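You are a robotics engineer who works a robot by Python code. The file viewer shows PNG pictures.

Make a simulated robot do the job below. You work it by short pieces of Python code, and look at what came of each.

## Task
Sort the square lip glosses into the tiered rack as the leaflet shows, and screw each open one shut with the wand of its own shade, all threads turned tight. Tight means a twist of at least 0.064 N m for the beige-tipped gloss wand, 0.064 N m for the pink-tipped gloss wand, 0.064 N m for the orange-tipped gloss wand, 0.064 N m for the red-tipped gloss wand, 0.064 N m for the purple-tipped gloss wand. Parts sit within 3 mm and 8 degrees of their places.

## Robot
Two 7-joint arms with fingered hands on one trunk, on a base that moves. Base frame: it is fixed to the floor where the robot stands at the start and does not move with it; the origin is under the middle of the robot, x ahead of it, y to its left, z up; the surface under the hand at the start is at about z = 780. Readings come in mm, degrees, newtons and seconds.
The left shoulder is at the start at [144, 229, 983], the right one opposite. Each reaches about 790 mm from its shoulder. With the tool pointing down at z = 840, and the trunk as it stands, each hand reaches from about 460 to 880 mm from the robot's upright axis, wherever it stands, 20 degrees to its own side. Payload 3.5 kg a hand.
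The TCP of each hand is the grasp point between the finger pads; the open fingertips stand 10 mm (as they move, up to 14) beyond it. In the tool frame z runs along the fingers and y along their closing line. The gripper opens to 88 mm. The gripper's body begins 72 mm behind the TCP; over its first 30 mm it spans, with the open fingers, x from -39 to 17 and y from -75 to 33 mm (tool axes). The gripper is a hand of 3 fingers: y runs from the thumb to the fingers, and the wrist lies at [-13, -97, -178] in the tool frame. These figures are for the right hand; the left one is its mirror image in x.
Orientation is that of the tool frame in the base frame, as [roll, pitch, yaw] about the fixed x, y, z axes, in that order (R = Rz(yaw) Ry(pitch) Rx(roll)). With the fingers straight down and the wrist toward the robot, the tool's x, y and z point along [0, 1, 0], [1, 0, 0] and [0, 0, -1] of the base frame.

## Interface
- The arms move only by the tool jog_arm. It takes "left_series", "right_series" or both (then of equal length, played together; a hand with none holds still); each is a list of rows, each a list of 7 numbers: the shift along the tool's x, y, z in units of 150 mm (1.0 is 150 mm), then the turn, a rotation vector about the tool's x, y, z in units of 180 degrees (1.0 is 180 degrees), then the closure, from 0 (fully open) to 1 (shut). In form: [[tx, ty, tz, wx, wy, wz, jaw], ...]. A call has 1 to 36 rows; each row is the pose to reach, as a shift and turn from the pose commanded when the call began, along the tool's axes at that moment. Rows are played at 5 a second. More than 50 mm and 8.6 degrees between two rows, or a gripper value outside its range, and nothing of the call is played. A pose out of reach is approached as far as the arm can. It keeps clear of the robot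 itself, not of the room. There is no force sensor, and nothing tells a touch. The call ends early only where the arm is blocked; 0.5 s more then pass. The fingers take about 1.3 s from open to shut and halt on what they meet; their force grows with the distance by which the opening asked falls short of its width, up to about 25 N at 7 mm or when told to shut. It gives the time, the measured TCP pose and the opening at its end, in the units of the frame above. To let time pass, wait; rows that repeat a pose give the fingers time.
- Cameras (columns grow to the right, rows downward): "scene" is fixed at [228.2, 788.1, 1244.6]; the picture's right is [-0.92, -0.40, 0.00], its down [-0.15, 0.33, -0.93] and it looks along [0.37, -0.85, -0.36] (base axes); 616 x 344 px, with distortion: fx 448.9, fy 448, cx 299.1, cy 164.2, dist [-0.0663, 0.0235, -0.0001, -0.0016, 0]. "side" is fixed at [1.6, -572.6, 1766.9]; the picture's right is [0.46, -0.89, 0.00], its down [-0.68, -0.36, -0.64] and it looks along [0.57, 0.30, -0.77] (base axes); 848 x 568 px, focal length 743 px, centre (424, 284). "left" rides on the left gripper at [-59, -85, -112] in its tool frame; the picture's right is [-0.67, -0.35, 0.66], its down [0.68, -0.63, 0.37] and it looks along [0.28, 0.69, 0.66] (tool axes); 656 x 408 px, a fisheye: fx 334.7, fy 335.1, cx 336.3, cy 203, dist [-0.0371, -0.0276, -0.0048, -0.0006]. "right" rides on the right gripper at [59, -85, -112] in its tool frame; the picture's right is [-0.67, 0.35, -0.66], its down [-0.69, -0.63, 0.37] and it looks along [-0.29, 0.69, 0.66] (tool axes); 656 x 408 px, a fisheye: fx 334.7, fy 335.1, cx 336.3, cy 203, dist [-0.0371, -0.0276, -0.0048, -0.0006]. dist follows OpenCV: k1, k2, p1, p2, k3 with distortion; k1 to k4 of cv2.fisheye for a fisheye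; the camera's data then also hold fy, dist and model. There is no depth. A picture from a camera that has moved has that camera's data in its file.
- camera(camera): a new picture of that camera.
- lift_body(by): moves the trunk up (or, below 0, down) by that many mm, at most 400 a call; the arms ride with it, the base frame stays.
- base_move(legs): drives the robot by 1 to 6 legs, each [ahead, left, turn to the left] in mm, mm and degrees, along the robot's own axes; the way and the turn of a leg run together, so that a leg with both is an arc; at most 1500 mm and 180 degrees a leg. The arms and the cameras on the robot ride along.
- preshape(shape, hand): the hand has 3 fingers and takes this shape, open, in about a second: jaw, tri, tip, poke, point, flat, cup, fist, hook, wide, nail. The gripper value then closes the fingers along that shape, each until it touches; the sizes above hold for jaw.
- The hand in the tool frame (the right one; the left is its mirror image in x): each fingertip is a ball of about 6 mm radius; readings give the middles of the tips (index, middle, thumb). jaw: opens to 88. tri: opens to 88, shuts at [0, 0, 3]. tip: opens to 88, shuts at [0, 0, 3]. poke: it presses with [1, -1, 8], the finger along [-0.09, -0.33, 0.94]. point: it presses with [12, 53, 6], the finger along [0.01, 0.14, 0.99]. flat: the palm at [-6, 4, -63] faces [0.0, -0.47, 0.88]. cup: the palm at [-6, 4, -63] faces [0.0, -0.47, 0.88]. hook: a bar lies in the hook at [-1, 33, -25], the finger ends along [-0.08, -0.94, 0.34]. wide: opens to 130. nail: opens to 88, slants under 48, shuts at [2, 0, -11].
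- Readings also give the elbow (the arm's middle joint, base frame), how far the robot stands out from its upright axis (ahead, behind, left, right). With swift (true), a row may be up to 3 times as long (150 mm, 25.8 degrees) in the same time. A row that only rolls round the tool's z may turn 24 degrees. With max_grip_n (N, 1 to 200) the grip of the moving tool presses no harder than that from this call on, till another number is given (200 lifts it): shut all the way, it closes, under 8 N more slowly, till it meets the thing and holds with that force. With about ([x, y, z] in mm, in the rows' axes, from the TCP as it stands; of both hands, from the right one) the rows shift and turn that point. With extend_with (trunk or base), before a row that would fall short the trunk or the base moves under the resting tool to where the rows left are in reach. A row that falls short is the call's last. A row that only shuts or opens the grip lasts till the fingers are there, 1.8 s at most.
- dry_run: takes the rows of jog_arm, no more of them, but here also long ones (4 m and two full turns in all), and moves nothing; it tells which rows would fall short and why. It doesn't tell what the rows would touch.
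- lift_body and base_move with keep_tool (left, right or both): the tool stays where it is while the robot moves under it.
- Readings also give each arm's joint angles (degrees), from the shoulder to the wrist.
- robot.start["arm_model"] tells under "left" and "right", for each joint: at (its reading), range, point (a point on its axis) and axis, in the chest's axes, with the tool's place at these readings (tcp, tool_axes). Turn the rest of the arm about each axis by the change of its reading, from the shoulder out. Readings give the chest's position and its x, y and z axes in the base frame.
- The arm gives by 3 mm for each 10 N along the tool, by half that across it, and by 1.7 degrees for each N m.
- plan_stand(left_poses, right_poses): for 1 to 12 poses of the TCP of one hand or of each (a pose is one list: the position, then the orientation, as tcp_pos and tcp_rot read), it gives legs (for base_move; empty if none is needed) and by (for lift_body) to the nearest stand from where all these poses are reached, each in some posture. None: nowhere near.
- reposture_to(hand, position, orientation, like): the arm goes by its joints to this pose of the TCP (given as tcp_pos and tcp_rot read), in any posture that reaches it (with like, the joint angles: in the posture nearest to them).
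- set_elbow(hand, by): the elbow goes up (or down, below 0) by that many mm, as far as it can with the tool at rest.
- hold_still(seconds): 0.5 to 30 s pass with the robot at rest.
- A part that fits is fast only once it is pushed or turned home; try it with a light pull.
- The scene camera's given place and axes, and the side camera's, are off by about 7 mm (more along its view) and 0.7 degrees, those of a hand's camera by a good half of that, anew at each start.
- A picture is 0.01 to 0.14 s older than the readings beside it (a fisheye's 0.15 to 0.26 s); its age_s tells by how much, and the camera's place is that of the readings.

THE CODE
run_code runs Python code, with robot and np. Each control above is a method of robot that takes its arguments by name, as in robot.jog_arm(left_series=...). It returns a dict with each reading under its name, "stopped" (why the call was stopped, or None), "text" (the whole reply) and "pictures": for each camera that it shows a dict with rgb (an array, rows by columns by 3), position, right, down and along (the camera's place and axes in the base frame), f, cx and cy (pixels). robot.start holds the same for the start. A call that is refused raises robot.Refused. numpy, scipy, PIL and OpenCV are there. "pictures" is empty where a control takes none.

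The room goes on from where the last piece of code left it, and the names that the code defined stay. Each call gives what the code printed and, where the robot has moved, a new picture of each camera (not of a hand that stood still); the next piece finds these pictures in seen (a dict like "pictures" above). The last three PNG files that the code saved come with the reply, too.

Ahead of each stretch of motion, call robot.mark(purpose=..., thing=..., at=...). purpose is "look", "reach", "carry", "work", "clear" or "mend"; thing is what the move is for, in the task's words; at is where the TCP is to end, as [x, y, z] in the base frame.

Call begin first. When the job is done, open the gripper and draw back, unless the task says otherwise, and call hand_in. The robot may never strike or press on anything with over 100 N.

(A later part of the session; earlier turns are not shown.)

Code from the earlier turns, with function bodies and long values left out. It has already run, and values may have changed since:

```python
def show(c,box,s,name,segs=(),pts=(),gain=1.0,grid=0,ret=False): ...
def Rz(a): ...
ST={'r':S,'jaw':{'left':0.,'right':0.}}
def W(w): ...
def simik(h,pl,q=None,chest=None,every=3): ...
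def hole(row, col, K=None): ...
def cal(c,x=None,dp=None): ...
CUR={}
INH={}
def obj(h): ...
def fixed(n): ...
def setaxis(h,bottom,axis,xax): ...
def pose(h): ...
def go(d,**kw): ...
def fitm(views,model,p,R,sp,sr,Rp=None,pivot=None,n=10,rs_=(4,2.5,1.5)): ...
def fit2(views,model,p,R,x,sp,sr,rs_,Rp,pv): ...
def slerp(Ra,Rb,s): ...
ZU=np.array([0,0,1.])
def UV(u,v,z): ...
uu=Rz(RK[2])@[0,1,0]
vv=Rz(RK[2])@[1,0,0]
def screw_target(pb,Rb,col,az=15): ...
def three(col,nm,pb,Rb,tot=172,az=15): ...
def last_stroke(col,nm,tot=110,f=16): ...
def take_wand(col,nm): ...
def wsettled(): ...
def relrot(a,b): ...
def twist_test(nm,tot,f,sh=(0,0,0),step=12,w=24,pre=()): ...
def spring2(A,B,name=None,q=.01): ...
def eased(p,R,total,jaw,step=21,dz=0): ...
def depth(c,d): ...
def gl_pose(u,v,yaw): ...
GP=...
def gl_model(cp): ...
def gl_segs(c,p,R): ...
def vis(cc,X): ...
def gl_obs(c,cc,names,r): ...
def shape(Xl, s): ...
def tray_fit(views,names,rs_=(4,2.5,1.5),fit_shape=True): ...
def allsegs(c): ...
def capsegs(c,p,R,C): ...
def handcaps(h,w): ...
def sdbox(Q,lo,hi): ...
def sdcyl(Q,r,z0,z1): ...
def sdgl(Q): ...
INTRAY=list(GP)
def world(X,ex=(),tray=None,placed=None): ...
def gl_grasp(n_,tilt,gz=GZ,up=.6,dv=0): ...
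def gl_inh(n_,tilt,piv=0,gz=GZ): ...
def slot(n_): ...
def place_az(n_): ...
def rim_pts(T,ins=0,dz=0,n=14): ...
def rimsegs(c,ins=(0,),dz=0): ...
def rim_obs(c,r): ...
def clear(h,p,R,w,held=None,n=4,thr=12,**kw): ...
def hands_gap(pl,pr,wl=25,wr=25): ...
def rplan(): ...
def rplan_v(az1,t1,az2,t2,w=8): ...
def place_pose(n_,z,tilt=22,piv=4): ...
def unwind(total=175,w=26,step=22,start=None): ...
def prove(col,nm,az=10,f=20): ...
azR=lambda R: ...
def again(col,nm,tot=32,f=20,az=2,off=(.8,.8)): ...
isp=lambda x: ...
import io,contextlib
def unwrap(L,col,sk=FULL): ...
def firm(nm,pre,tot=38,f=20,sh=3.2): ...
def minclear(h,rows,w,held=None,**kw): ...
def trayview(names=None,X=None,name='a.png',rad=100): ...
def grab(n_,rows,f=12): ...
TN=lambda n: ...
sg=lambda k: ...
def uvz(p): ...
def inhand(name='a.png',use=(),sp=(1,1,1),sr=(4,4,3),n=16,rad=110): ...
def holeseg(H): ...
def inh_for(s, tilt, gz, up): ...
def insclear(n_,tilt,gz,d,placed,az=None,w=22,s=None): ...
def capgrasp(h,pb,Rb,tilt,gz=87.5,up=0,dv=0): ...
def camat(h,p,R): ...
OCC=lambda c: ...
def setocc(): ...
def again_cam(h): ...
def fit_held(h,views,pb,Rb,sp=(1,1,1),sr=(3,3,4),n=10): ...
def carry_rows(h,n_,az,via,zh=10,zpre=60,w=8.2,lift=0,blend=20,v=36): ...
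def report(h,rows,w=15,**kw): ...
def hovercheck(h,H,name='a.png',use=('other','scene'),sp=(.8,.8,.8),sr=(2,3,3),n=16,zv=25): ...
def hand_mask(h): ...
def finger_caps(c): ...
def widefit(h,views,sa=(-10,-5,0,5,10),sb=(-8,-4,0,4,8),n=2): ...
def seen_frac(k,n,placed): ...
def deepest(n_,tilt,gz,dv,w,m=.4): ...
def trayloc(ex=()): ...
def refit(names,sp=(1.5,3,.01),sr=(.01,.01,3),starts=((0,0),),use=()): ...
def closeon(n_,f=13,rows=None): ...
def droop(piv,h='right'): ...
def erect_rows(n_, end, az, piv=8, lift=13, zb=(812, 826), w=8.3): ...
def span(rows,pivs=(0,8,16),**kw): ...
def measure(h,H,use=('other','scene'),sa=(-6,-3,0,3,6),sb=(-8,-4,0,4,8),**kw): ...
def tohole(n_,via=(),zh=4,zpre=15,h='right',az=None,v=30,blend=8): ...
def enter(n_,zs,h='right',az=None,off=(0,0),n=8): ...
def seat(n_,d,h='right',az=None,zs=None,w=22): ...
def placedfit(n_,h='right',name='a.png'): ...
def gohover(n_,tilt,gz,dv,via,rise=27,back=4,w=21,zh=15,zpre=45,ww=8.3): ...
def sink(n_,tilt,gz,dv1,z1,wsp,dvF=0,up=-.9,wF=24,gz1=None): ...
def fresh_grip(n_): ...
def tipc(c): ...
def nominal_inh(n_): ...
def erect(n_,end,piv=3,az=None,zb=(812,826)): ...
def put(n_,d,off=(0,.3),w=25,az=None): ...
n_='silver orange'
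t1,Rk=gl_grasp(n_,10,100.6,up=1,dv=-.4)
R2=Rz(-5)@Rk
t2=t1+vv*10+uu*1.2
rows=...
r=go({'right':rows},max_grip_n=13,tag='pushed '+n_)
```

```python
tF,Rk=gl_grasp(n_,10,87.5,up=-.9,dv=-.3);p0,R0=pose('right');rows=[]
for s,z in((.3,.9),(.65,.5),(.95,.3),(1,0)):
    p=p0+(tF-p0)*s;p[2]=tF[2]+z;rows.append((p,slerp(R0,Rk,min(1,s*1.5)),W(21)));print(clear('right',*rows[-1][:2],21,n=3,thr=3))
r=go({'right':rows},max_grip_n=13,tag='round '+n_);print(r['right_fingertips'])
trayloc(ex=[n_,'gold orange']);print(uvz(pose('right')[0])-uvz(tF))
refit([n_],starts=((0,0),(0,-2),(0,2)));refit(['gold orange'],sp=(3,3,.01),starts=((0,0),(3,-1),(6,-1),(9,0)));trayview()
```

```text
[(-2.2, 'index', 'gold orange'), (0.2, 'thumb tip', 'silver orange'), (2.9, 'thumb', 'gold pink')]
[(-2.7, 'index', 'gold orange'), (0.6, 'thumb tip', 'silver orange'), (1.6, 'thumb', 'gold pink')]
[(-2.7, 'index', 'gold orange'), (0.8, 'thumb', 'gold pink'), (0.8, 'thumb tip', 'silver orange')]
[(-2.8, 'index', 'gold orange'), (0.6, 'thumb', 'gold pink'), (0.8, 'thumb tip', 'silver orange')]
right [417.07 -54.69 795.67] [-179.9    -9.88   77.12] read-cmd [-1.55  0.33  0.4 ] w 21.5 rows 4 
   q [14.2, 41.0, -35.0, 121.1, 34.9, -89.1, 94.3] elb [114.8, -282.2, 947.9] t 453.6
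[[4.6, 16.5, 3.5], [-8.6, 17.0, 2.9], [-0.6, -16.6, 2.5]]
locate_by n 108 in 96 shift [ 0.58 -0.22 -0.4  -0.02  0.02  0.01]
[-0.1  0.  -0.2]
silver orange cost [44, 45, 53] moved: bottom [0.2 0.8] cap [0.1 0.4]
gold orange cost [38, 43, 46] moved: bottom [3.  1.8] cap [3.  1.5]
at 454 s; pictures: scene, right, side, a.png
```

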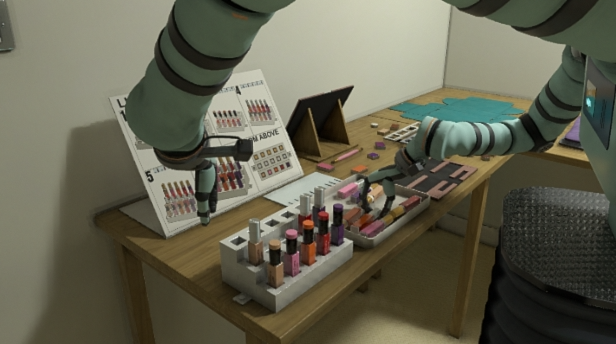

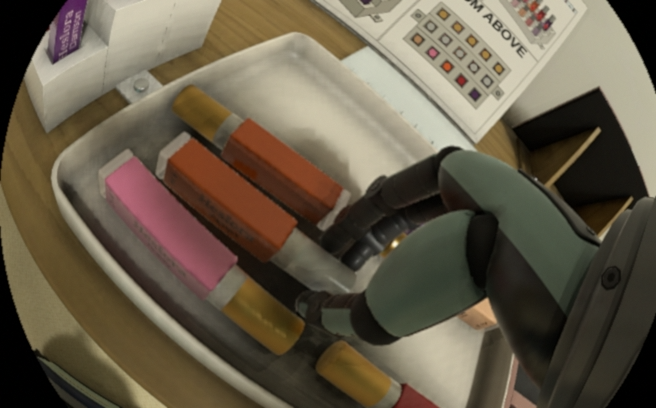

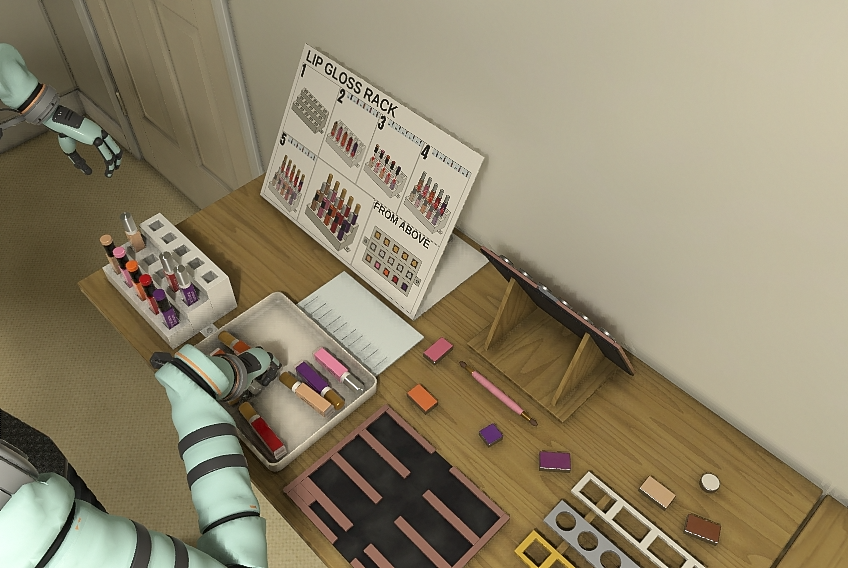

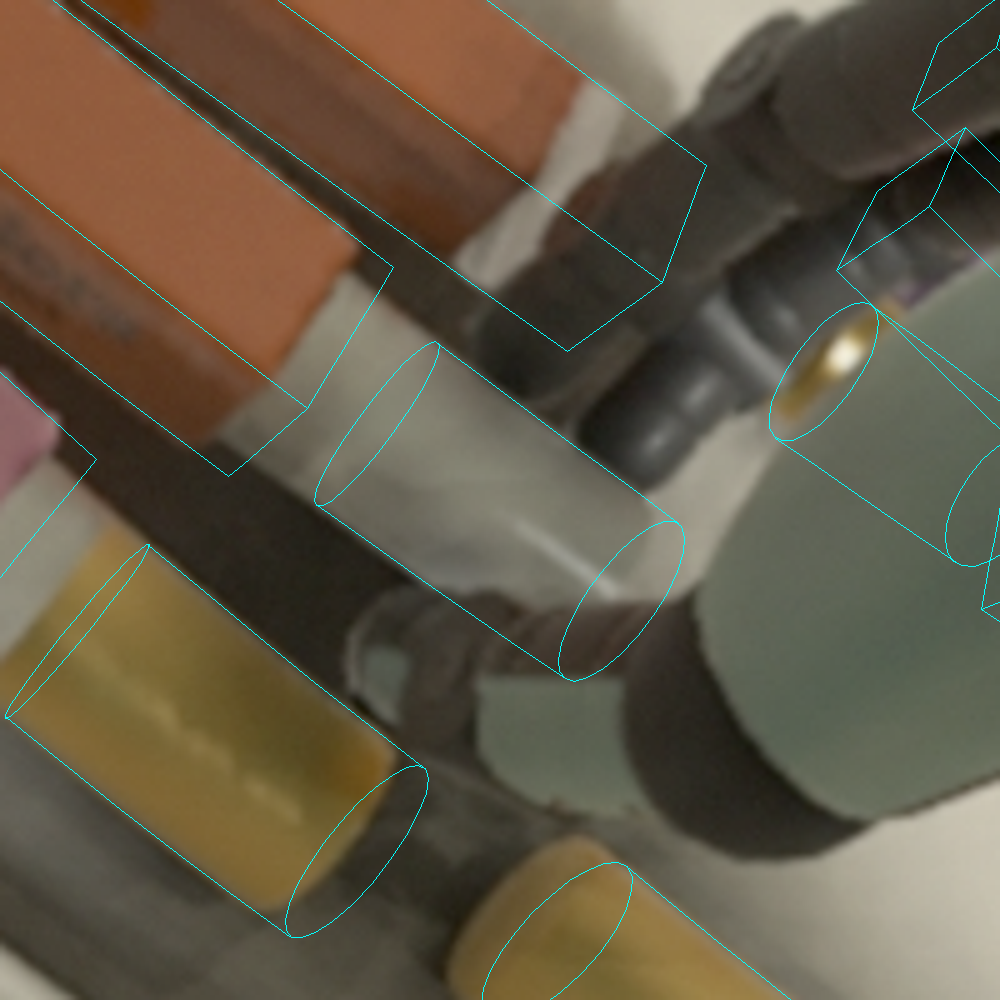

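```python
c=CUR['right'];c['dp']=c['dp0'].copy();print(uvz(pose('right')[0])-uvz(tF));SD=fixed('side');SC=fixed('scene');G0={k:np.array(v) for k,v in GP.items()}
def refit2(n,V,dus=(0,),dvs=((0,0),),sp=(1.5,1.5,.01),sr=(.01,.01,1.5),n_=3):
    pb,Rb=gl_pose(*GP[n]);best=[]
    for du in dus:
        for d0,d1 in dvs:
            p_,R_=gl_pose(*(GP[n]+[du,d0,np.degrees((d1-d0)/101)*np.sign(Rb[:,2]@uu)]))
            try:
                with contextlib.redirect_stdout(io.StringIO()): o=fitm(V,gl_model,p_,R_,sp,sr,Rp=np.c_[uu,-vv,ZU],pivot=(0,0,50),n=n_)
                best.append((fit2.cost,o))
            except Exception: pass
    if not best: print(n,'no fit');return
    best.sort(key=lambda a:a[0]);p_,R_=best[0][1];a=R_[:,2];g=np.array([p_@uu,p_@vv,np.degrees(np.arctan2(a@vv,a@uu))]);g[2]=GP[n][2]+(g[2]-GP[n][2]+180)%360-180
    print(n,'cost',[round(b[0]) for b in best[:3]],'moved: bottom',uvz(p_-pb)[:2],'cap',uvz(p_+a*87-pb-Rb[:,2]*87)[:2]);GP[n]=g
V=[(c,cal(c))]
for n in('silver orange','gold pink'): refit2(n,V,dus=(2,4,6))
refit2('gold orange',V,dus=(8,11,14))
refit2('gold red',V+[SD],dus=(2,4,6))
for n in('gold beige','gold purple','silver pink'): refit2(n,[SD],dus=(2,4,6),dvs=((0,0),(-2,-2),(2,2)))
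trayview();show(SD[1],(170,280,390,480),5,'b.png',[s for n in INTRAY for s in gl_segs(SD[1],*gl_pose(*GP[n]))]+[(UV(*a,806),UV(*b,806)) for a,b in(((-67.2,351.4),(-67.2,553)),((-67.2,553),(185.4,553)),((185.4,553),(185.4,351.4)),((185.4,351.4),(-67.2,351.4)))],gain=1.2)
```

```text
[ 0.  -0.6  0.2]
silver orange cost [32, 33, 34] moved: bottom [ 3.6 -0.8] cap [ 3.7 -0.3]
gold pink cost [14, 14, 27] moved: bottom [ 3.4 -0.3] cap [ 3.4 -0.4]
gold orange cost [21, 24, 28] moved: bottom [10.6 -1.5] cap [10.6 -1.4]
gold red cost [51, 54, 67] moved: bottom [ 4.1 -0.4] cap [ 4.1 -0.2]
gold beige cost [9, 10, 11] moved: bottom [ 4.1 -1.9] cap [4.5 1.1]
gold purple cost [21, 22, 22] moved: bottom [ 4.9 -1.2] cap [4.9 1.6]
silver pink cost [10, 11, 11] moved: bottom [ 4.5 -0.5] cap [ 4.5 -0.9]
at 454 s; pictures: a.png, b.png
```

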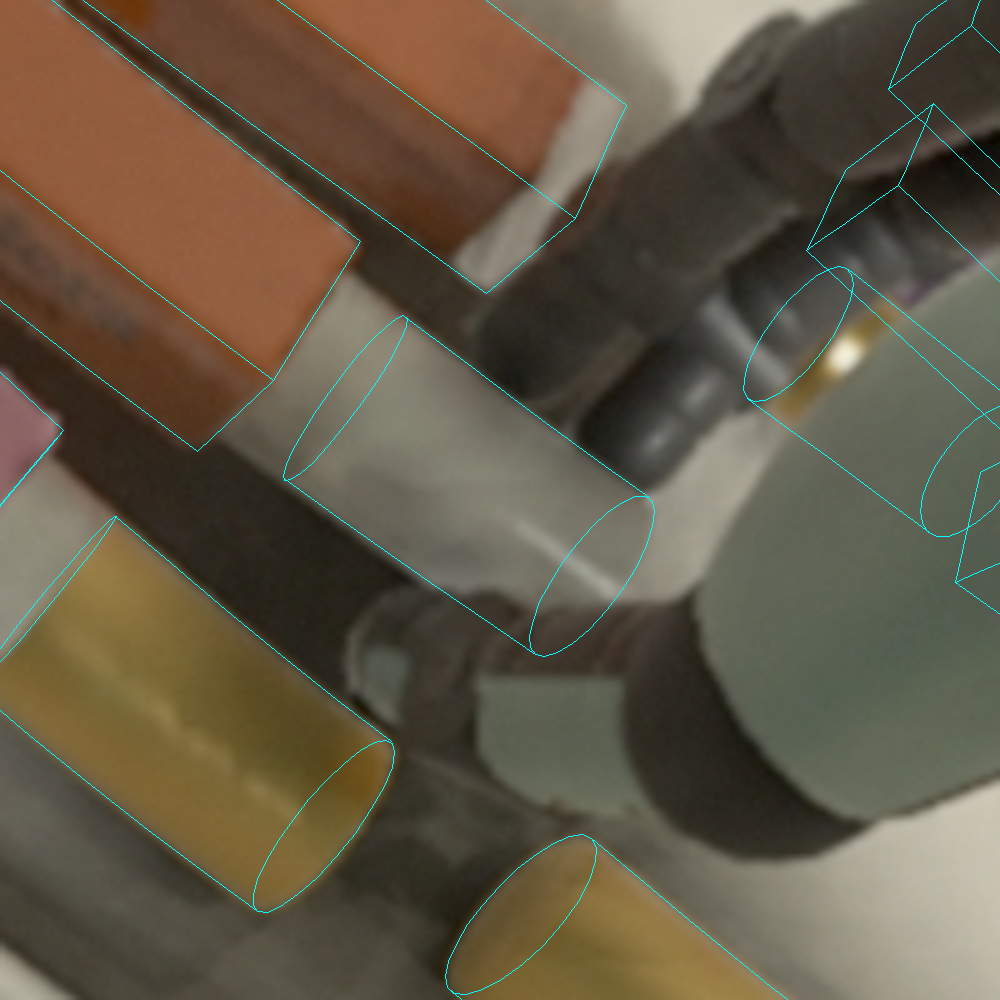

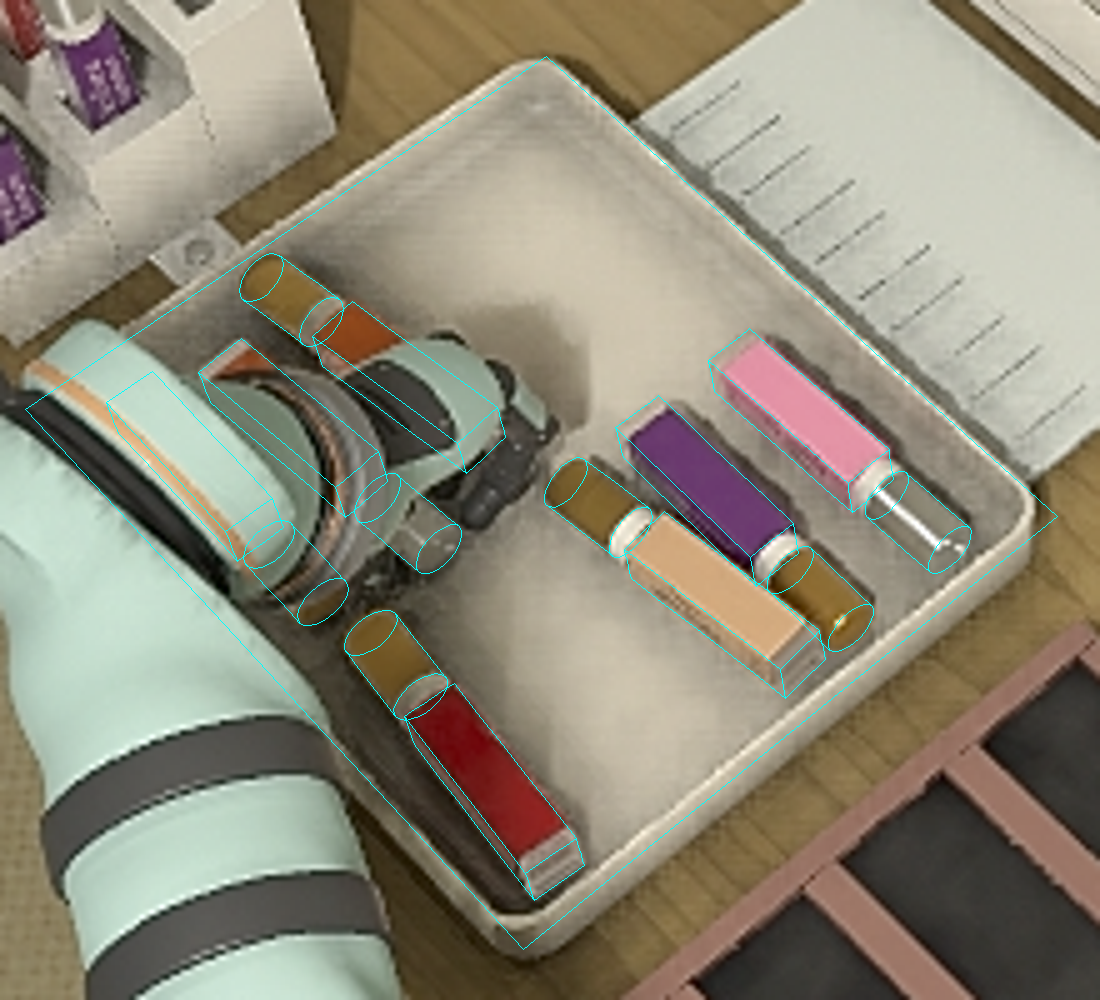

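```python
world0=world if 'world0' not in globals() else world0;TS=uu*4.1-vv*.3
def world(X,**kw):
    D=world0(X,**kw);D['wall']=world0(X-TS,**kw)['wall'];return D
print(clear('right',*pose('right'),21,n=3,thr=4))
for gz in(91,88.5,86): print(gz,[(dv,deepest(n_,10,gz,dv,21)) for dv in(-1,-.5,0)])
rows=sink(n_,10,86.5,-.6,5.5,29,dvF=-.5,wF=22)
```

```text
[(0.6, 'thumb', 'gold pink'), (0.7, 'index', 'gold orange'), (0.9, 'index tip', 'silver orange')]
91 [(-1, (np.float64(-0.5), 'index', 'gold orange')), (-0.5, (np.float64(1.0), 'index', 'gold orange')), (0, (np.float64(1.5), 'index', 'gold orange'))]
88.5 [(-1, (np.float64(2.0), 'index', 'gold orange')), (-0.5, (np.float64(2.5), 'index', 'gold orange')), (0, (np.float64(3.0), 'index', 'gold orange'))]
86 [(-1, (np.float64(2.5), 'index', 'gold orange')), (-0.5, (np.float64(3.0), 'index', 'gold orange')), (0, (np.float64(3.5), 'index', 'gold orange'))]
entry [(2.1, 'middle tip', 'silver orange'), (2.2, 'index tip', 'gold orange'), (4.3, 'thumb tip', 'gold pink')] 
spread [(-1.8, 'index tip', 'gold orange'), (0.5, 'thumb tip', 'gold pink')] 
final [(-1.8, 'index', 'gold orange'), (0.3, 'thumb', 'gold pink')]
at 454 s; pictures: none, as the robot has not moved
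```

```python
p0,R0=pose('right');tF,Rk=gl_grasp(n_,10,86.5,up=-.8,dv=-.4);t1,_=gl_grasp(n_,10,86.5,up=4.3,dv=-.5);j=ST['jaw']['right']
rows=[(p0+[0,0,4.5]-uu*.3,Rk,j),(t1,Rk,j),(t1,Rk,W(29)),((t1+tF)/2,Rk,W(23)),(tF,Rk,W(23))]
for (p,R,_),w in zip(rows,(21,21,29,23,23)): print(clear('right',p,R,w,n=3,thr=3))
r=go({'right':rows},max_grip_n=13,tag='round '+n_);print(r['right_fingertips'])
trayloc(ex=[n_,'gold orange']);print(uvz(pose('right')[0])-uvz(tF));V=[(CUR['right'],cal(CUR['right']))]
refit2(n_,V,dus=(0,2));refit2('gold orange',V,dvs=((0,0),(3,-1),(6,-1),(9,0),(12,2)));refit2('gold pink',V,dvs=((0,0),(0,-3)));trayview()
```

```text
[(1.1, 'middle tip', 'silver orange'), (2.8, 'index', 'gold orange')]
[(1.5, 'index', 'gold orange'), (1.9, 'thumb tip', 'silver orange')]
[(-2.1, 'index tip', 'gold orange'), (0.2, 'thumb tip', 'gold pink')]
[(-1.0, 'index', 'gold orange'), (1.6, 'thumb', 'gold pink'), (2.2, 'thumb tip', 'silver orange')]
[(-2.4, 'index', 'gold orange'), (0.0, 'thumb', 'gold pink'), (1.9, 'thumb tip', 'silver orange')]
right [418.78 -50.42 795.66] [179.95 -10.04  77.42] read-cmd [-0.61 -0.56  0.12] w 23.0 rows 5 
   q [14.5, 40.5, -35.3, 120.8, 34.4, -88.6, 93.8] elb [113.5, -283.0, 947.3] t 455.3
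[[5.0, 17.1, 2.4], [-9.1, 18.0, 3.1], [0.0, -16.0, 2.2]]
locate_by n 125 in 103 shift [ 0.89 -0.3  -0.56  0.04  0.05  0.17]
[ 0.   0.7 -0.6]
silver orange cost [33, 49] moved: bottom [-0.  -0.1] cap [0.1 1.6]
gold orange cost [22, 26, 43] moved: bottom [0.2 5.9] cap [-1.2 -1.9]
gold pink cost [13, 15] moved: bottom [0.  0.1] cap [ 0.  -0.1]
at 455 s; pictures: scene, right, side, a.png
```

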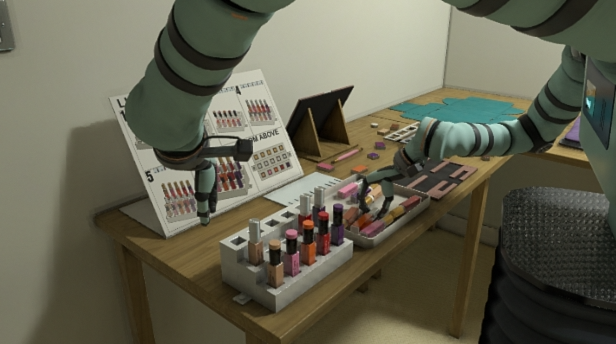

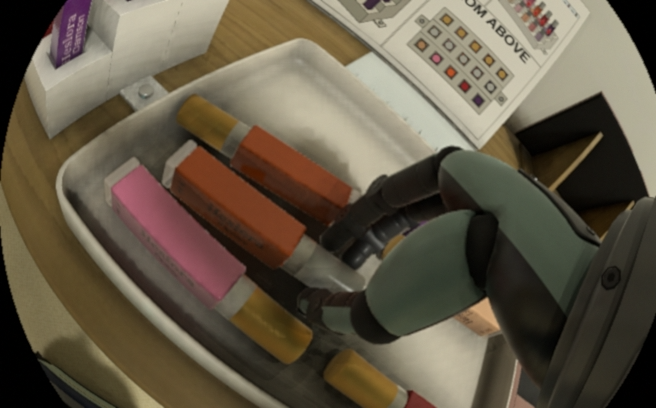

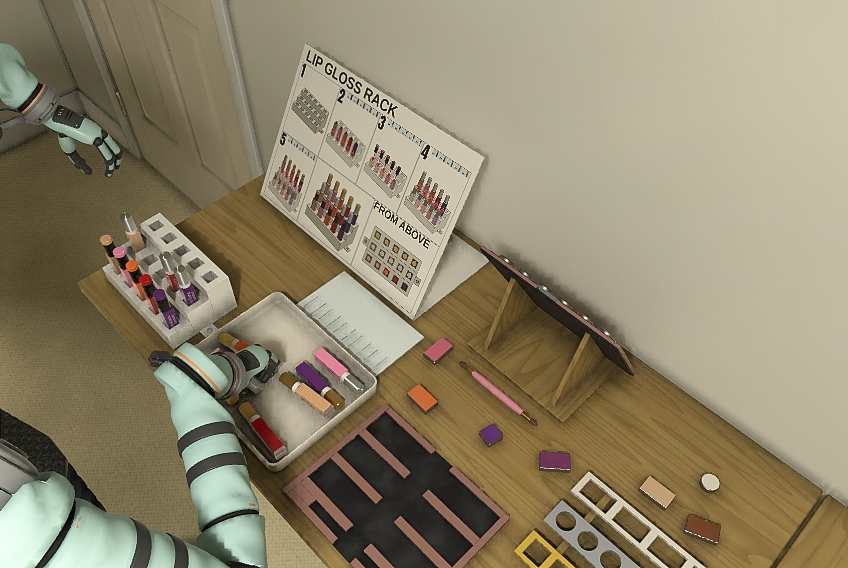

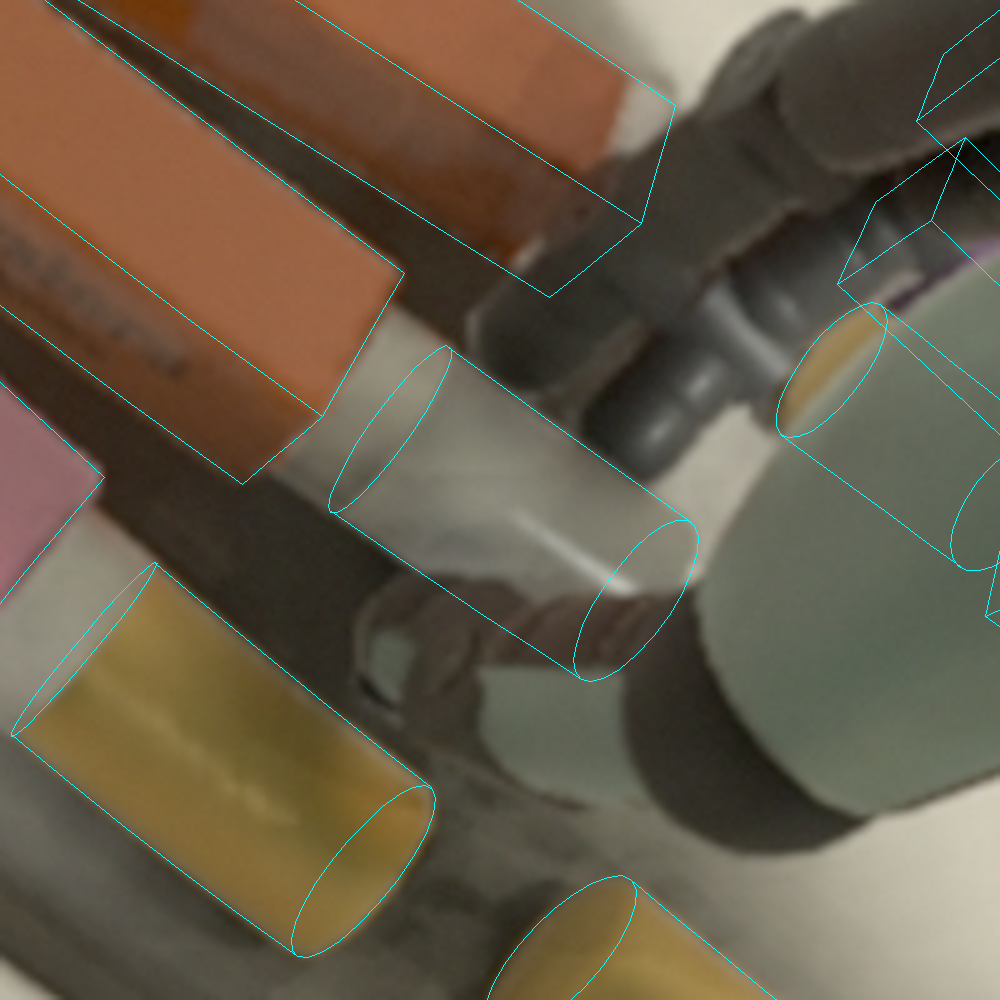

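```python
closeon(n_)
```

```text
right [419.15 -50.37 795.13] [179.95 -10.08  77.54] read-cmd [-1.74  0.15  0.38] w 16.0 rows 1 
   q [14.4, 40.4, -35.3, 120.8, 34.3, -88.6, 93.9] elb [115.9, -277.5, 945.6] t 456.4
[[5.2, 13.0, 3.3], [-9.3, 12.8, 3.3], [0.6, -11.8, 1.8]]
locate_by n 185 in 153 shift [ 0.08  0.26 -0.47  0.04  0.    0.06]
fit n 46/62 in 36 x [-0.12  1.7   0.09  0.51  0.43 -1.55] sd [0.28 0.29 0.13 0.36 0.41 0.82] costs [np.float64(29.6), np.float64(29.6), np.float64(29.6), np.float64(29.6)]
in hand [82.67 -2.66 16.89] axis [-98.28   2.4  -18.29] xaxis [ 18.35   2.75 -98.26]
pitch 10.5 tips (along, past the axis, side): [[79.0, 0.8, -13.8], [93.3, 3.5, -13.2], [83.2, 0.2, 11.1]]
at 456 s; pictures: scene, right, side, a.png
```

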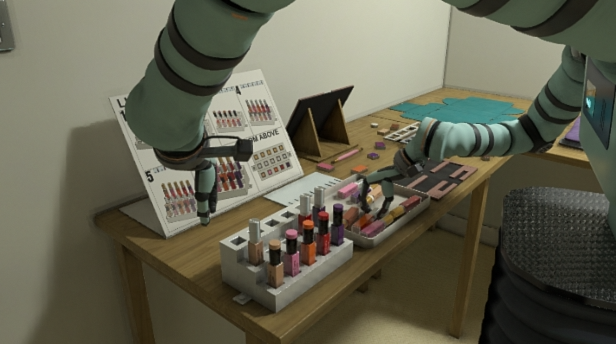

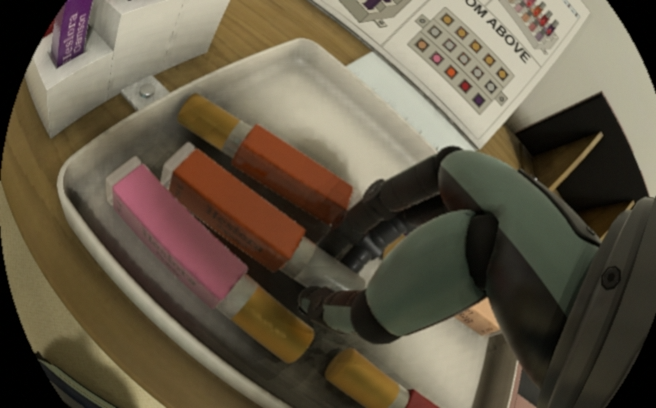

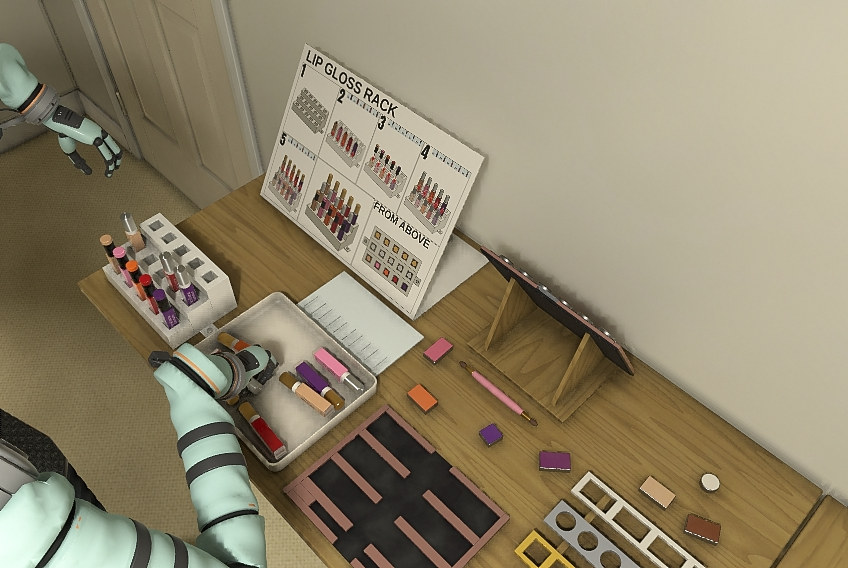

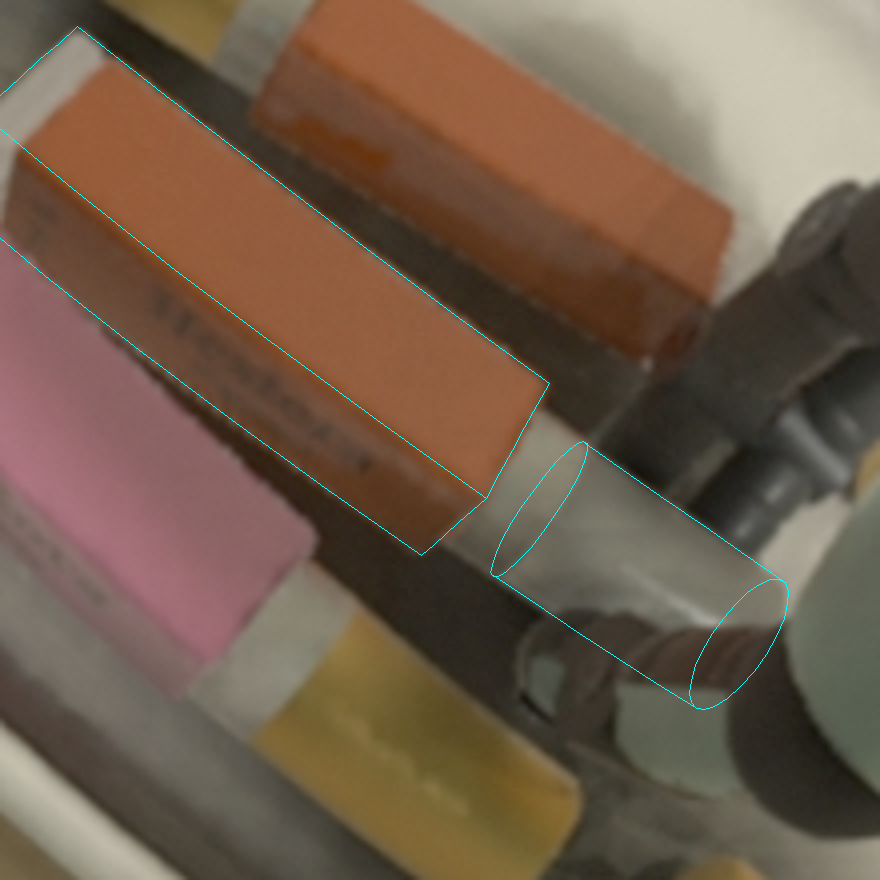

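```python
def erect(n_,end,piv=2,az=None,zb=(812,826),lift=13,run=True):
    if n_ in INTRAY: INTRAY.remove(n_)
    rows=erect_rows(n_,end,place_az(n_) if az is None else az,piv=piv,zb=zb,lift=lift);span(rows[2:],(0,14));H=hole(*slot(n_))
    q,m=simik('right',rows,every=5);assert minclear('right',rows[2:],15,held=INH['right'])[1][0]>5
    if not run: return rows
    robot.mark(purpose='carry',thing=TN(n_),at=list(H+[0,0,60]));r=go({'right':rows},tag='upright '+n_);print(r['right_fingertips'])
    droop(piv+1);measure('right',H)
b,M=INH['right'];setaxis('right',b,M[:,2],[M[0,0],0,M[2,0]]);erect(n_,(192,460,870),zb=(826,838),lift=24)
```

```text
0 ([12.0, 14.9, 19.2, 23.8, 27.9, 29.9, 32.5, 35.2, 38.2, 42.5, 42.3, 38.7, 35.4, 32.8, 31.1, 30.7], (12.0, 'gloss', 'gold pink'))
14 ([6.9, 8.4, 10.2, 9.0, 10.1, 13.2, 17.0, 22.4, 29.0, 36.8, 42.7, 41.6, 37.8, 34.3, 31.9, 31.3], (6.9, 'gloss', 'gold pink'))
0 [419. -50. 798.] [ 14.  39. -34. 120.  35. -89.  92.] 0.0 24 [ 114. -275.  942.]
5 [440. -46. 853.] [ 19.  38. -36. 126.  28. -96.  78.] 0.0 18 [ 137. -268.  945.]
10 [472. -14. 909.] [ 29.  40. -48. 127.  11. -90.  53.] 0.0 17 [ 182. -267.  966.]
15 [492.  33. 948.] [ 40.  45. -62. 125.  -4. -76.  28.] 0.0 19 [ 223. -273. 1002.]
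17 [495.  45. 955.] [ 42.  46. -64. 125.  -8. -71.  21.] 0.0 19 [ 230. -275. 1011.]
right [495.42  44.56 955.52] [173.51  77.24 156.1 ] read-cmd [ 0.19 -0.63  1.1 ] w 15.0 rows 18 
   q [55.7, 50.4, -79.6, 126.2, -4.7, -80.1, 37.1] elb [272.3, -278.2, 1063.2] t 460.5
[[4.2, 12.3, 3.0], [-8.7, 12.2, 3.1], [-0.5, -13.9, 2.8]]
few edges 4
locate n 44 in 36 rms px 0.19 shift from first guess [ 0.15 -0.43  0.14  0.   -0.14 -0.02]
[(124, -3, 4), (125, -6, 4), (135, -3, -4), (136, -6, 8), (137, -6, 0)]
in hand [81.    2.17 21.72] axis [-97.07  -2.22 -23.92] xaxis [ 23.75   6.14 -96.95]
few edges 4
locate n 44 in 36 rms px 0.19 shift from first guess [ 0.07 -0.33  0.13 -0.01 -0.11  0.01]
fit n 111/194 in 83 x [-0.59 -0.46 -0.12  0.79 -0.99 -0.13] sd [0.35 0.29 0.15 0.35 0.42 0.73] costs [np.float64(115.4), np.float64(115.4), np.float64(115.4), np.float64(115.5)]
in hand [81.3   1.56 20.87] axis [-97.51  -0.96 -22.16] xaxis [ 22.05   6.34 -97.33]
pitch 12.8 tips (along, past the axis, side): [[79.0, -0.3, -11.5], [91.6, 2.6, -11.5], [83.9, 0.5, 14.7]]
in rack axes (back,left,up): offset [  32.32 -132.98   35.25] lean [-0.12 -1.98] turn -3.6
at 460 s; pictures: scene, right, side, a.png
```

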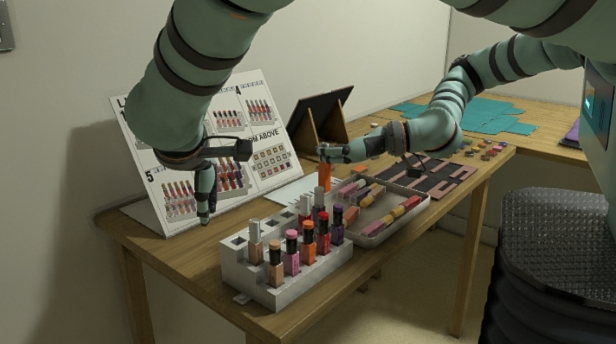

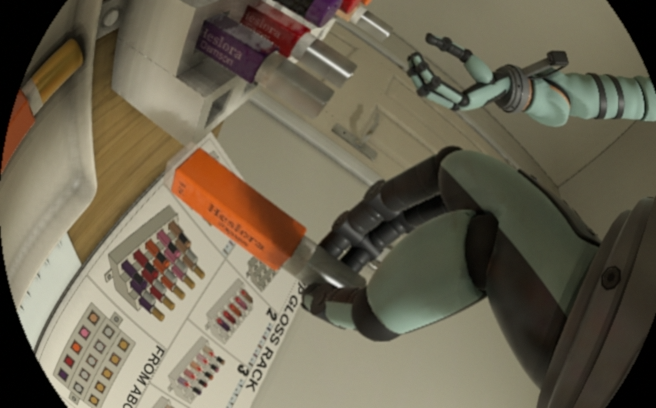

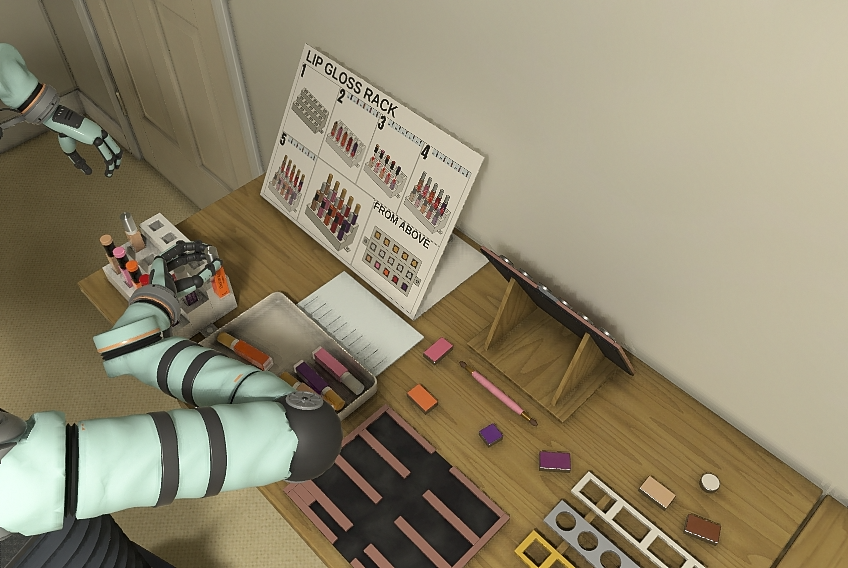

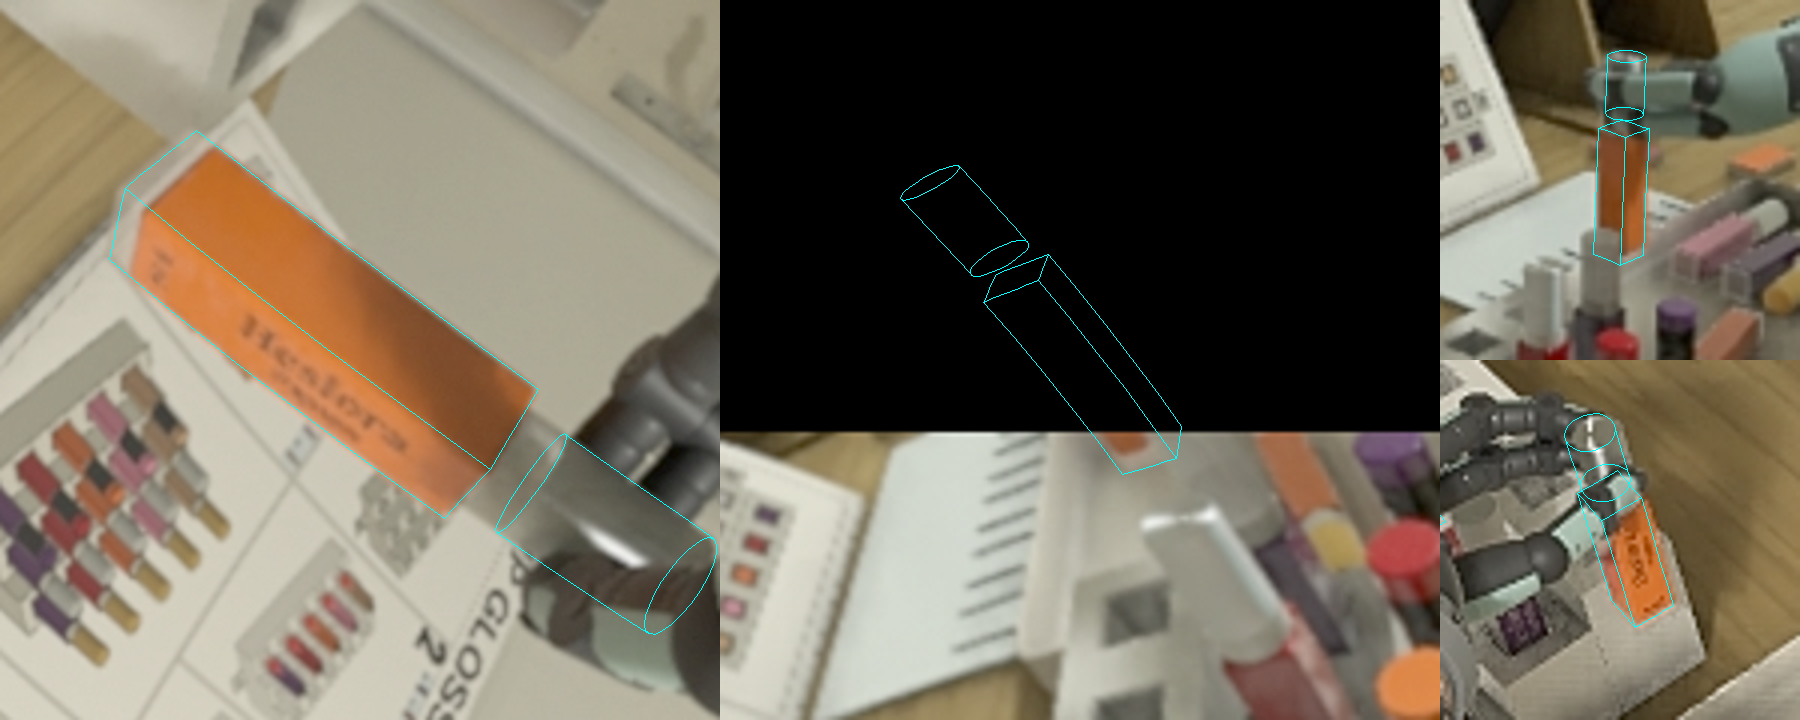

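```python
tohole(n_,via=[(235,464,877),(323,460,877)],zpre=32,blend=12,v=36)
```

```text
([21.6, 15.7, 16.1, 14.5, 12.6, 13.7, 9.6], (9.6, 'gloss', 'tier2')) 96
right [506.04 183.55 923.91] [-177.42   77.11  168.58] read-cmd [ 0.37 -0.17 -0.78] w 13.5 rows 9 
   q [60.8, 24.8, -82.2, 105.5, -1.8, -82.3, 33.8] elb [307.1, -152.9, 1025.7] t 463.1
[[4.2, 12.3, 3.0], [-8.7, 12.2, 3.1], [-0.5, -13.9, 2.8]]
few edges 3
locate n 29 in 22 rms px 0.4 shift from first guess [-0.07 -0.13 -0.44 -0.02  0.01  0.18]
fit n 128/194 in 104 x [-0.69 -0.79 -0.84 -0.27 -0.14  1.89] sd [0.19 0.2  0.13 0.26 0.23 1.13] costs [np.float64(100.9), np.float64(100.9), np.float64(100.9), np.float64(100.9)]
in hand [81.99  2.7  21.58] axis [-97.55  -1.45 -21.95] xaxis [ 21.89   3.03 -97.53]
pitch 12.7 tips (along, past the axis, side): [[79.8, -1.1, -10.8], [92.4, 1.9, -10.8], [84.8, -0.2, 15.4]]
in rack axes (back,left,up): offset [0.58 1.09 2.72] lean [ 0.22 -0.24] turn 1.9
[(12, (3.3, 'thumb', 'in13')), (15, (3.2, 'thumb', 'in13')), (18, (3.2, 'thumb', 'in13')), (21, (3.2, 'thumb', 'in13')), (24, (2.2, 'index', 'in01')), (27, (0.0, 'index', 'in01'))]
at 463 s; pictures: scene, right, side, a.png
```

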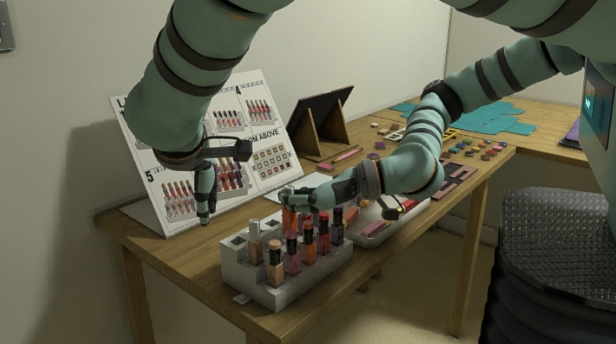

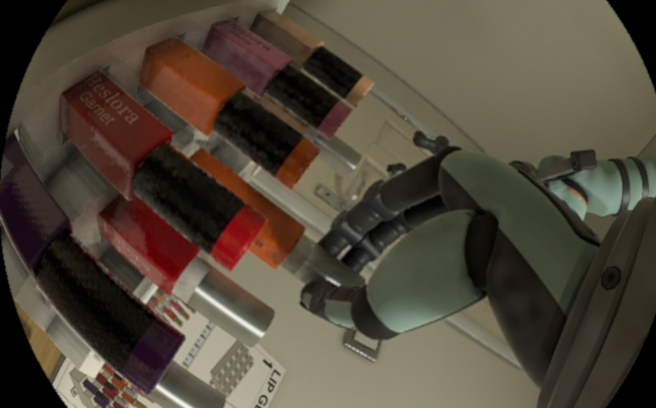

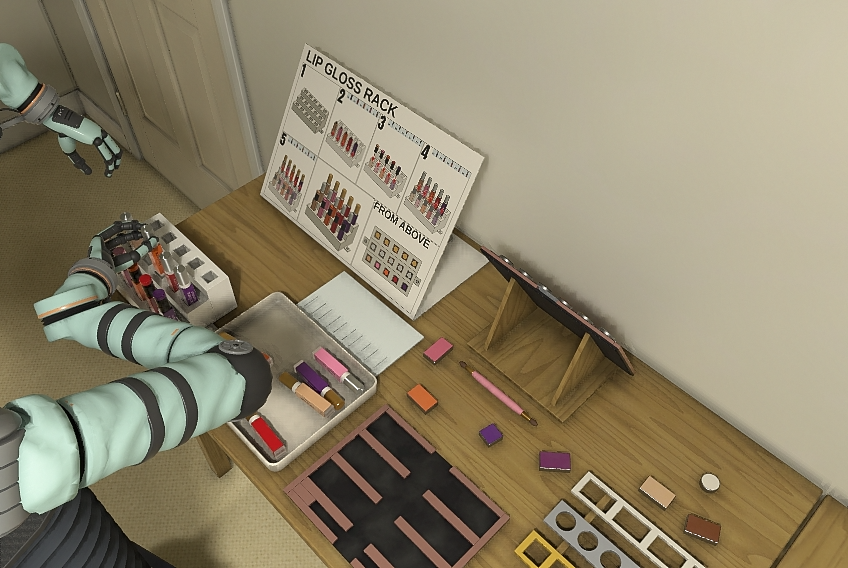

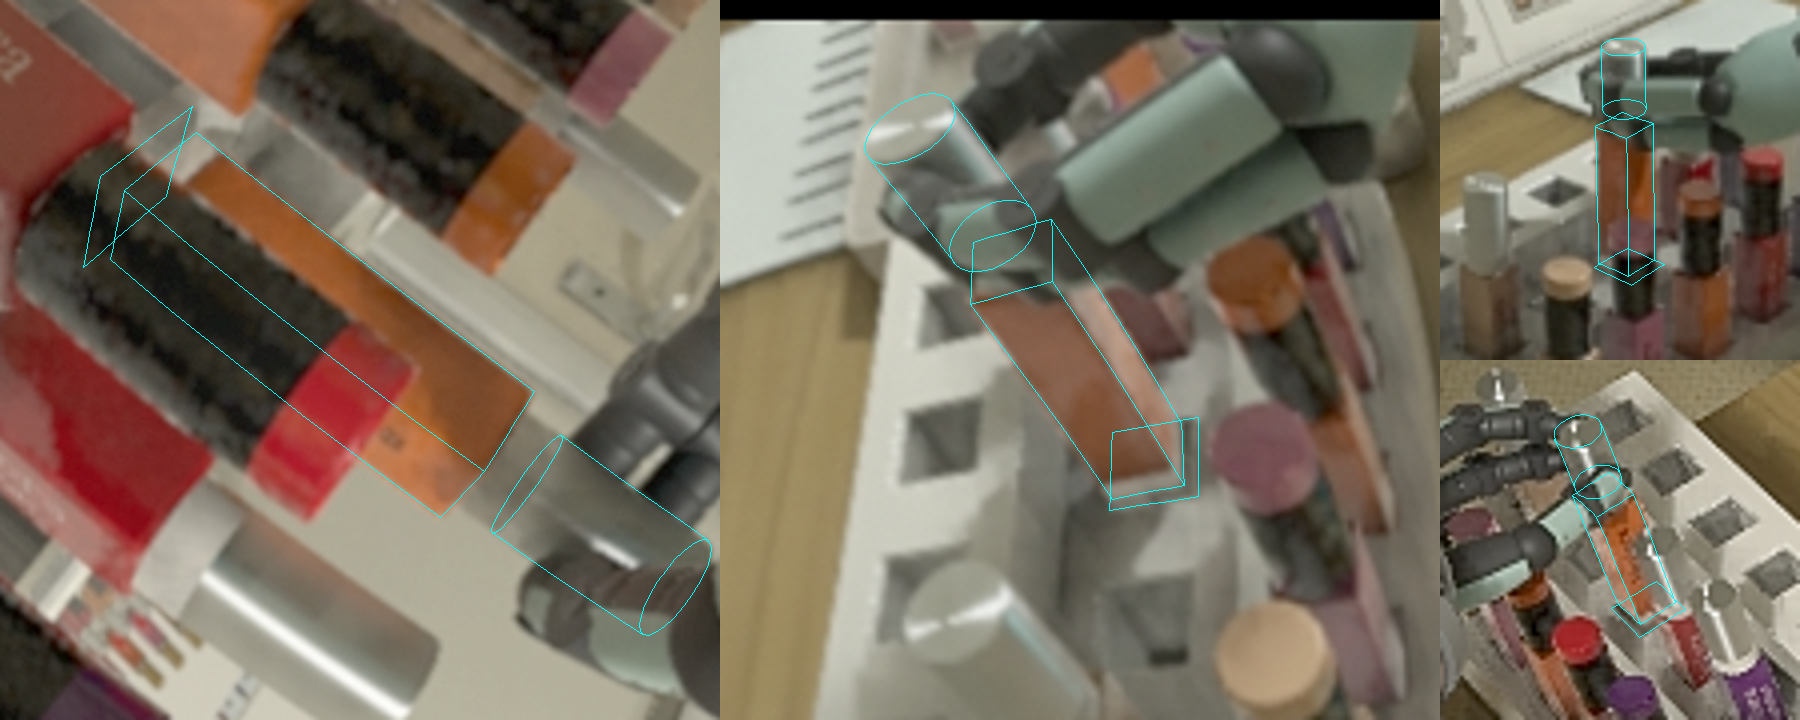

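```python
put(n_,22.5,off=(0,.2))
n2='silver pink'
for gz in(84,87): print(gz,[(dv,deepest(n2,10,gz,dv,21)) for dv in(-4,-3,-2,-1,0)])
for k in INTRAY: print(k,GP[k],uvz(gl_pose(*GP[k])[0]+gl_pose(*GP[k])[1][:,2]*87))
```

```text
right [504.65 183.52 915.63] [-175.94   77.34  168.12] read-cmd [-1.03  0.29 -0.15] w 13.4 rows 3 
   q [59.3, 23.1, -81.9, 103.9, -2.2, -84.5, 33.9] elb [303.0, -145.1, 1017.1] t 463.9
[[4.2, 12.3, 3.0], [-8.7, 12.2, 3.1], [1.3, -13.2, 1.7]]
few edges 2
locate n 29 in 24 rms px 0.22 shift from first guess [-0.09 -0.09 -0.12 -0.01 -0.02  0.09]
fit n 124/194 in 99 x [-0.79 -0.41  0.06 -0.31 -0.14  0.39] sd [0.2  0.22 0.15 0.27 0.24 1.14] costs [np.float64(102.1), np.float64(102.1), np.float64(102.1), np.float64(102.1)]
in hand [81.78  3.54 22.16] axis [-97.59  -1.99 -21.73] xaxis [ 21.68   2.35 -97.59]
pitch 12.5 tips (along, past the axis, side): [[79.7, -1.8, -10.3], [92.3, 1.1, -10.5], [83.3, -2.5, 15.1]]
in rack axes (back,left,up): offset [ 0.29  0.96 -5.48] lean [ 0.09 -0.25] turn 0.4
depth -5.484955968914846 slip -0.023500545833641695
[-12.7 -20.  -22.5] [(1.7, 'thumb', 'in13'), (2.4, 'index', 'in01')]
right [503.92 183.16 898.76] [-175.05   77.33  168.49] read-cmd [-0.42  0.15  0.42] w 14.0 rows 3 
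   q [57.9, 22.1, -82.8, 101.4, -4.7, -83.7, 35.2] elb [298.3, -143.2, 1009.5] t 465.0
[[3.5, 12.2, 3.3], [-8.7, 12.2, 3.1], [1.3, -13.2, 1.7]]
right [503.81 183.18 898.9 ] [-175.19   77.29  168.31] read-cmd [-0.32  0.05  0.42] w 24.6 rows 1 
   q [57.9, 22.1, -82.8, 101.4, -4.7, -83.7, 35.2] elb [298.3, -143.2, 1009.5] t 466.3
few edges 0
locate n 32 in 26 rms px 0.22 shift from first guess [-0.08 -0.2   0.01 -0.01 -0.    0.1 ]
placed: costs [86, 93, 101] foot [ -0.39   0.51 -28.17] lean [-0.08  1.31] turn 0.1
84 [(-4, (np.float64(9.5), 'middle tip', 'silver pink')), (-3, (np.float64(8.5), 'middle', 'wall')), (-2, (np.float64(9.5), 'middle', 'wall')), (-1, (np.float64(10.5), 'middle', 'wall')), (0, (np.float64(13.0), 'middle tip', 'wall'))]
87 [(-4, (np.float64(9.5), 'middle tip', 'silver pink')), (-3, (np.float64(8.5), 'middle', 'wall')), (-2, (np.float64(9.5), 'middle', 'wall')), (-1, (np.float64(10.5), 'middle', 'wall')), (0, (np.float64(13.0), 'middle tip', 'wall'))]
silver pink [ 54.18 523.76 178.42] [-32.8 526.2 793.3]
gold purple [ 54.53 487.37 180.03] [-32.5 487.3 793.3]
gold beige [-45.85 469.02  -6.26] [ 40.6 459.5 793.3]
gold orange [ 85.43 454.76 -12.55] [170.4 435.9 793.3]
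gold pink [173.   380.07 180.41] [ 86.  379.4 793.3]
gold red [-47.53 375.27   4.7 ] [ 39.2 382.4 793.3]
at 466 s; pictures: scene, right, side, a.png
```

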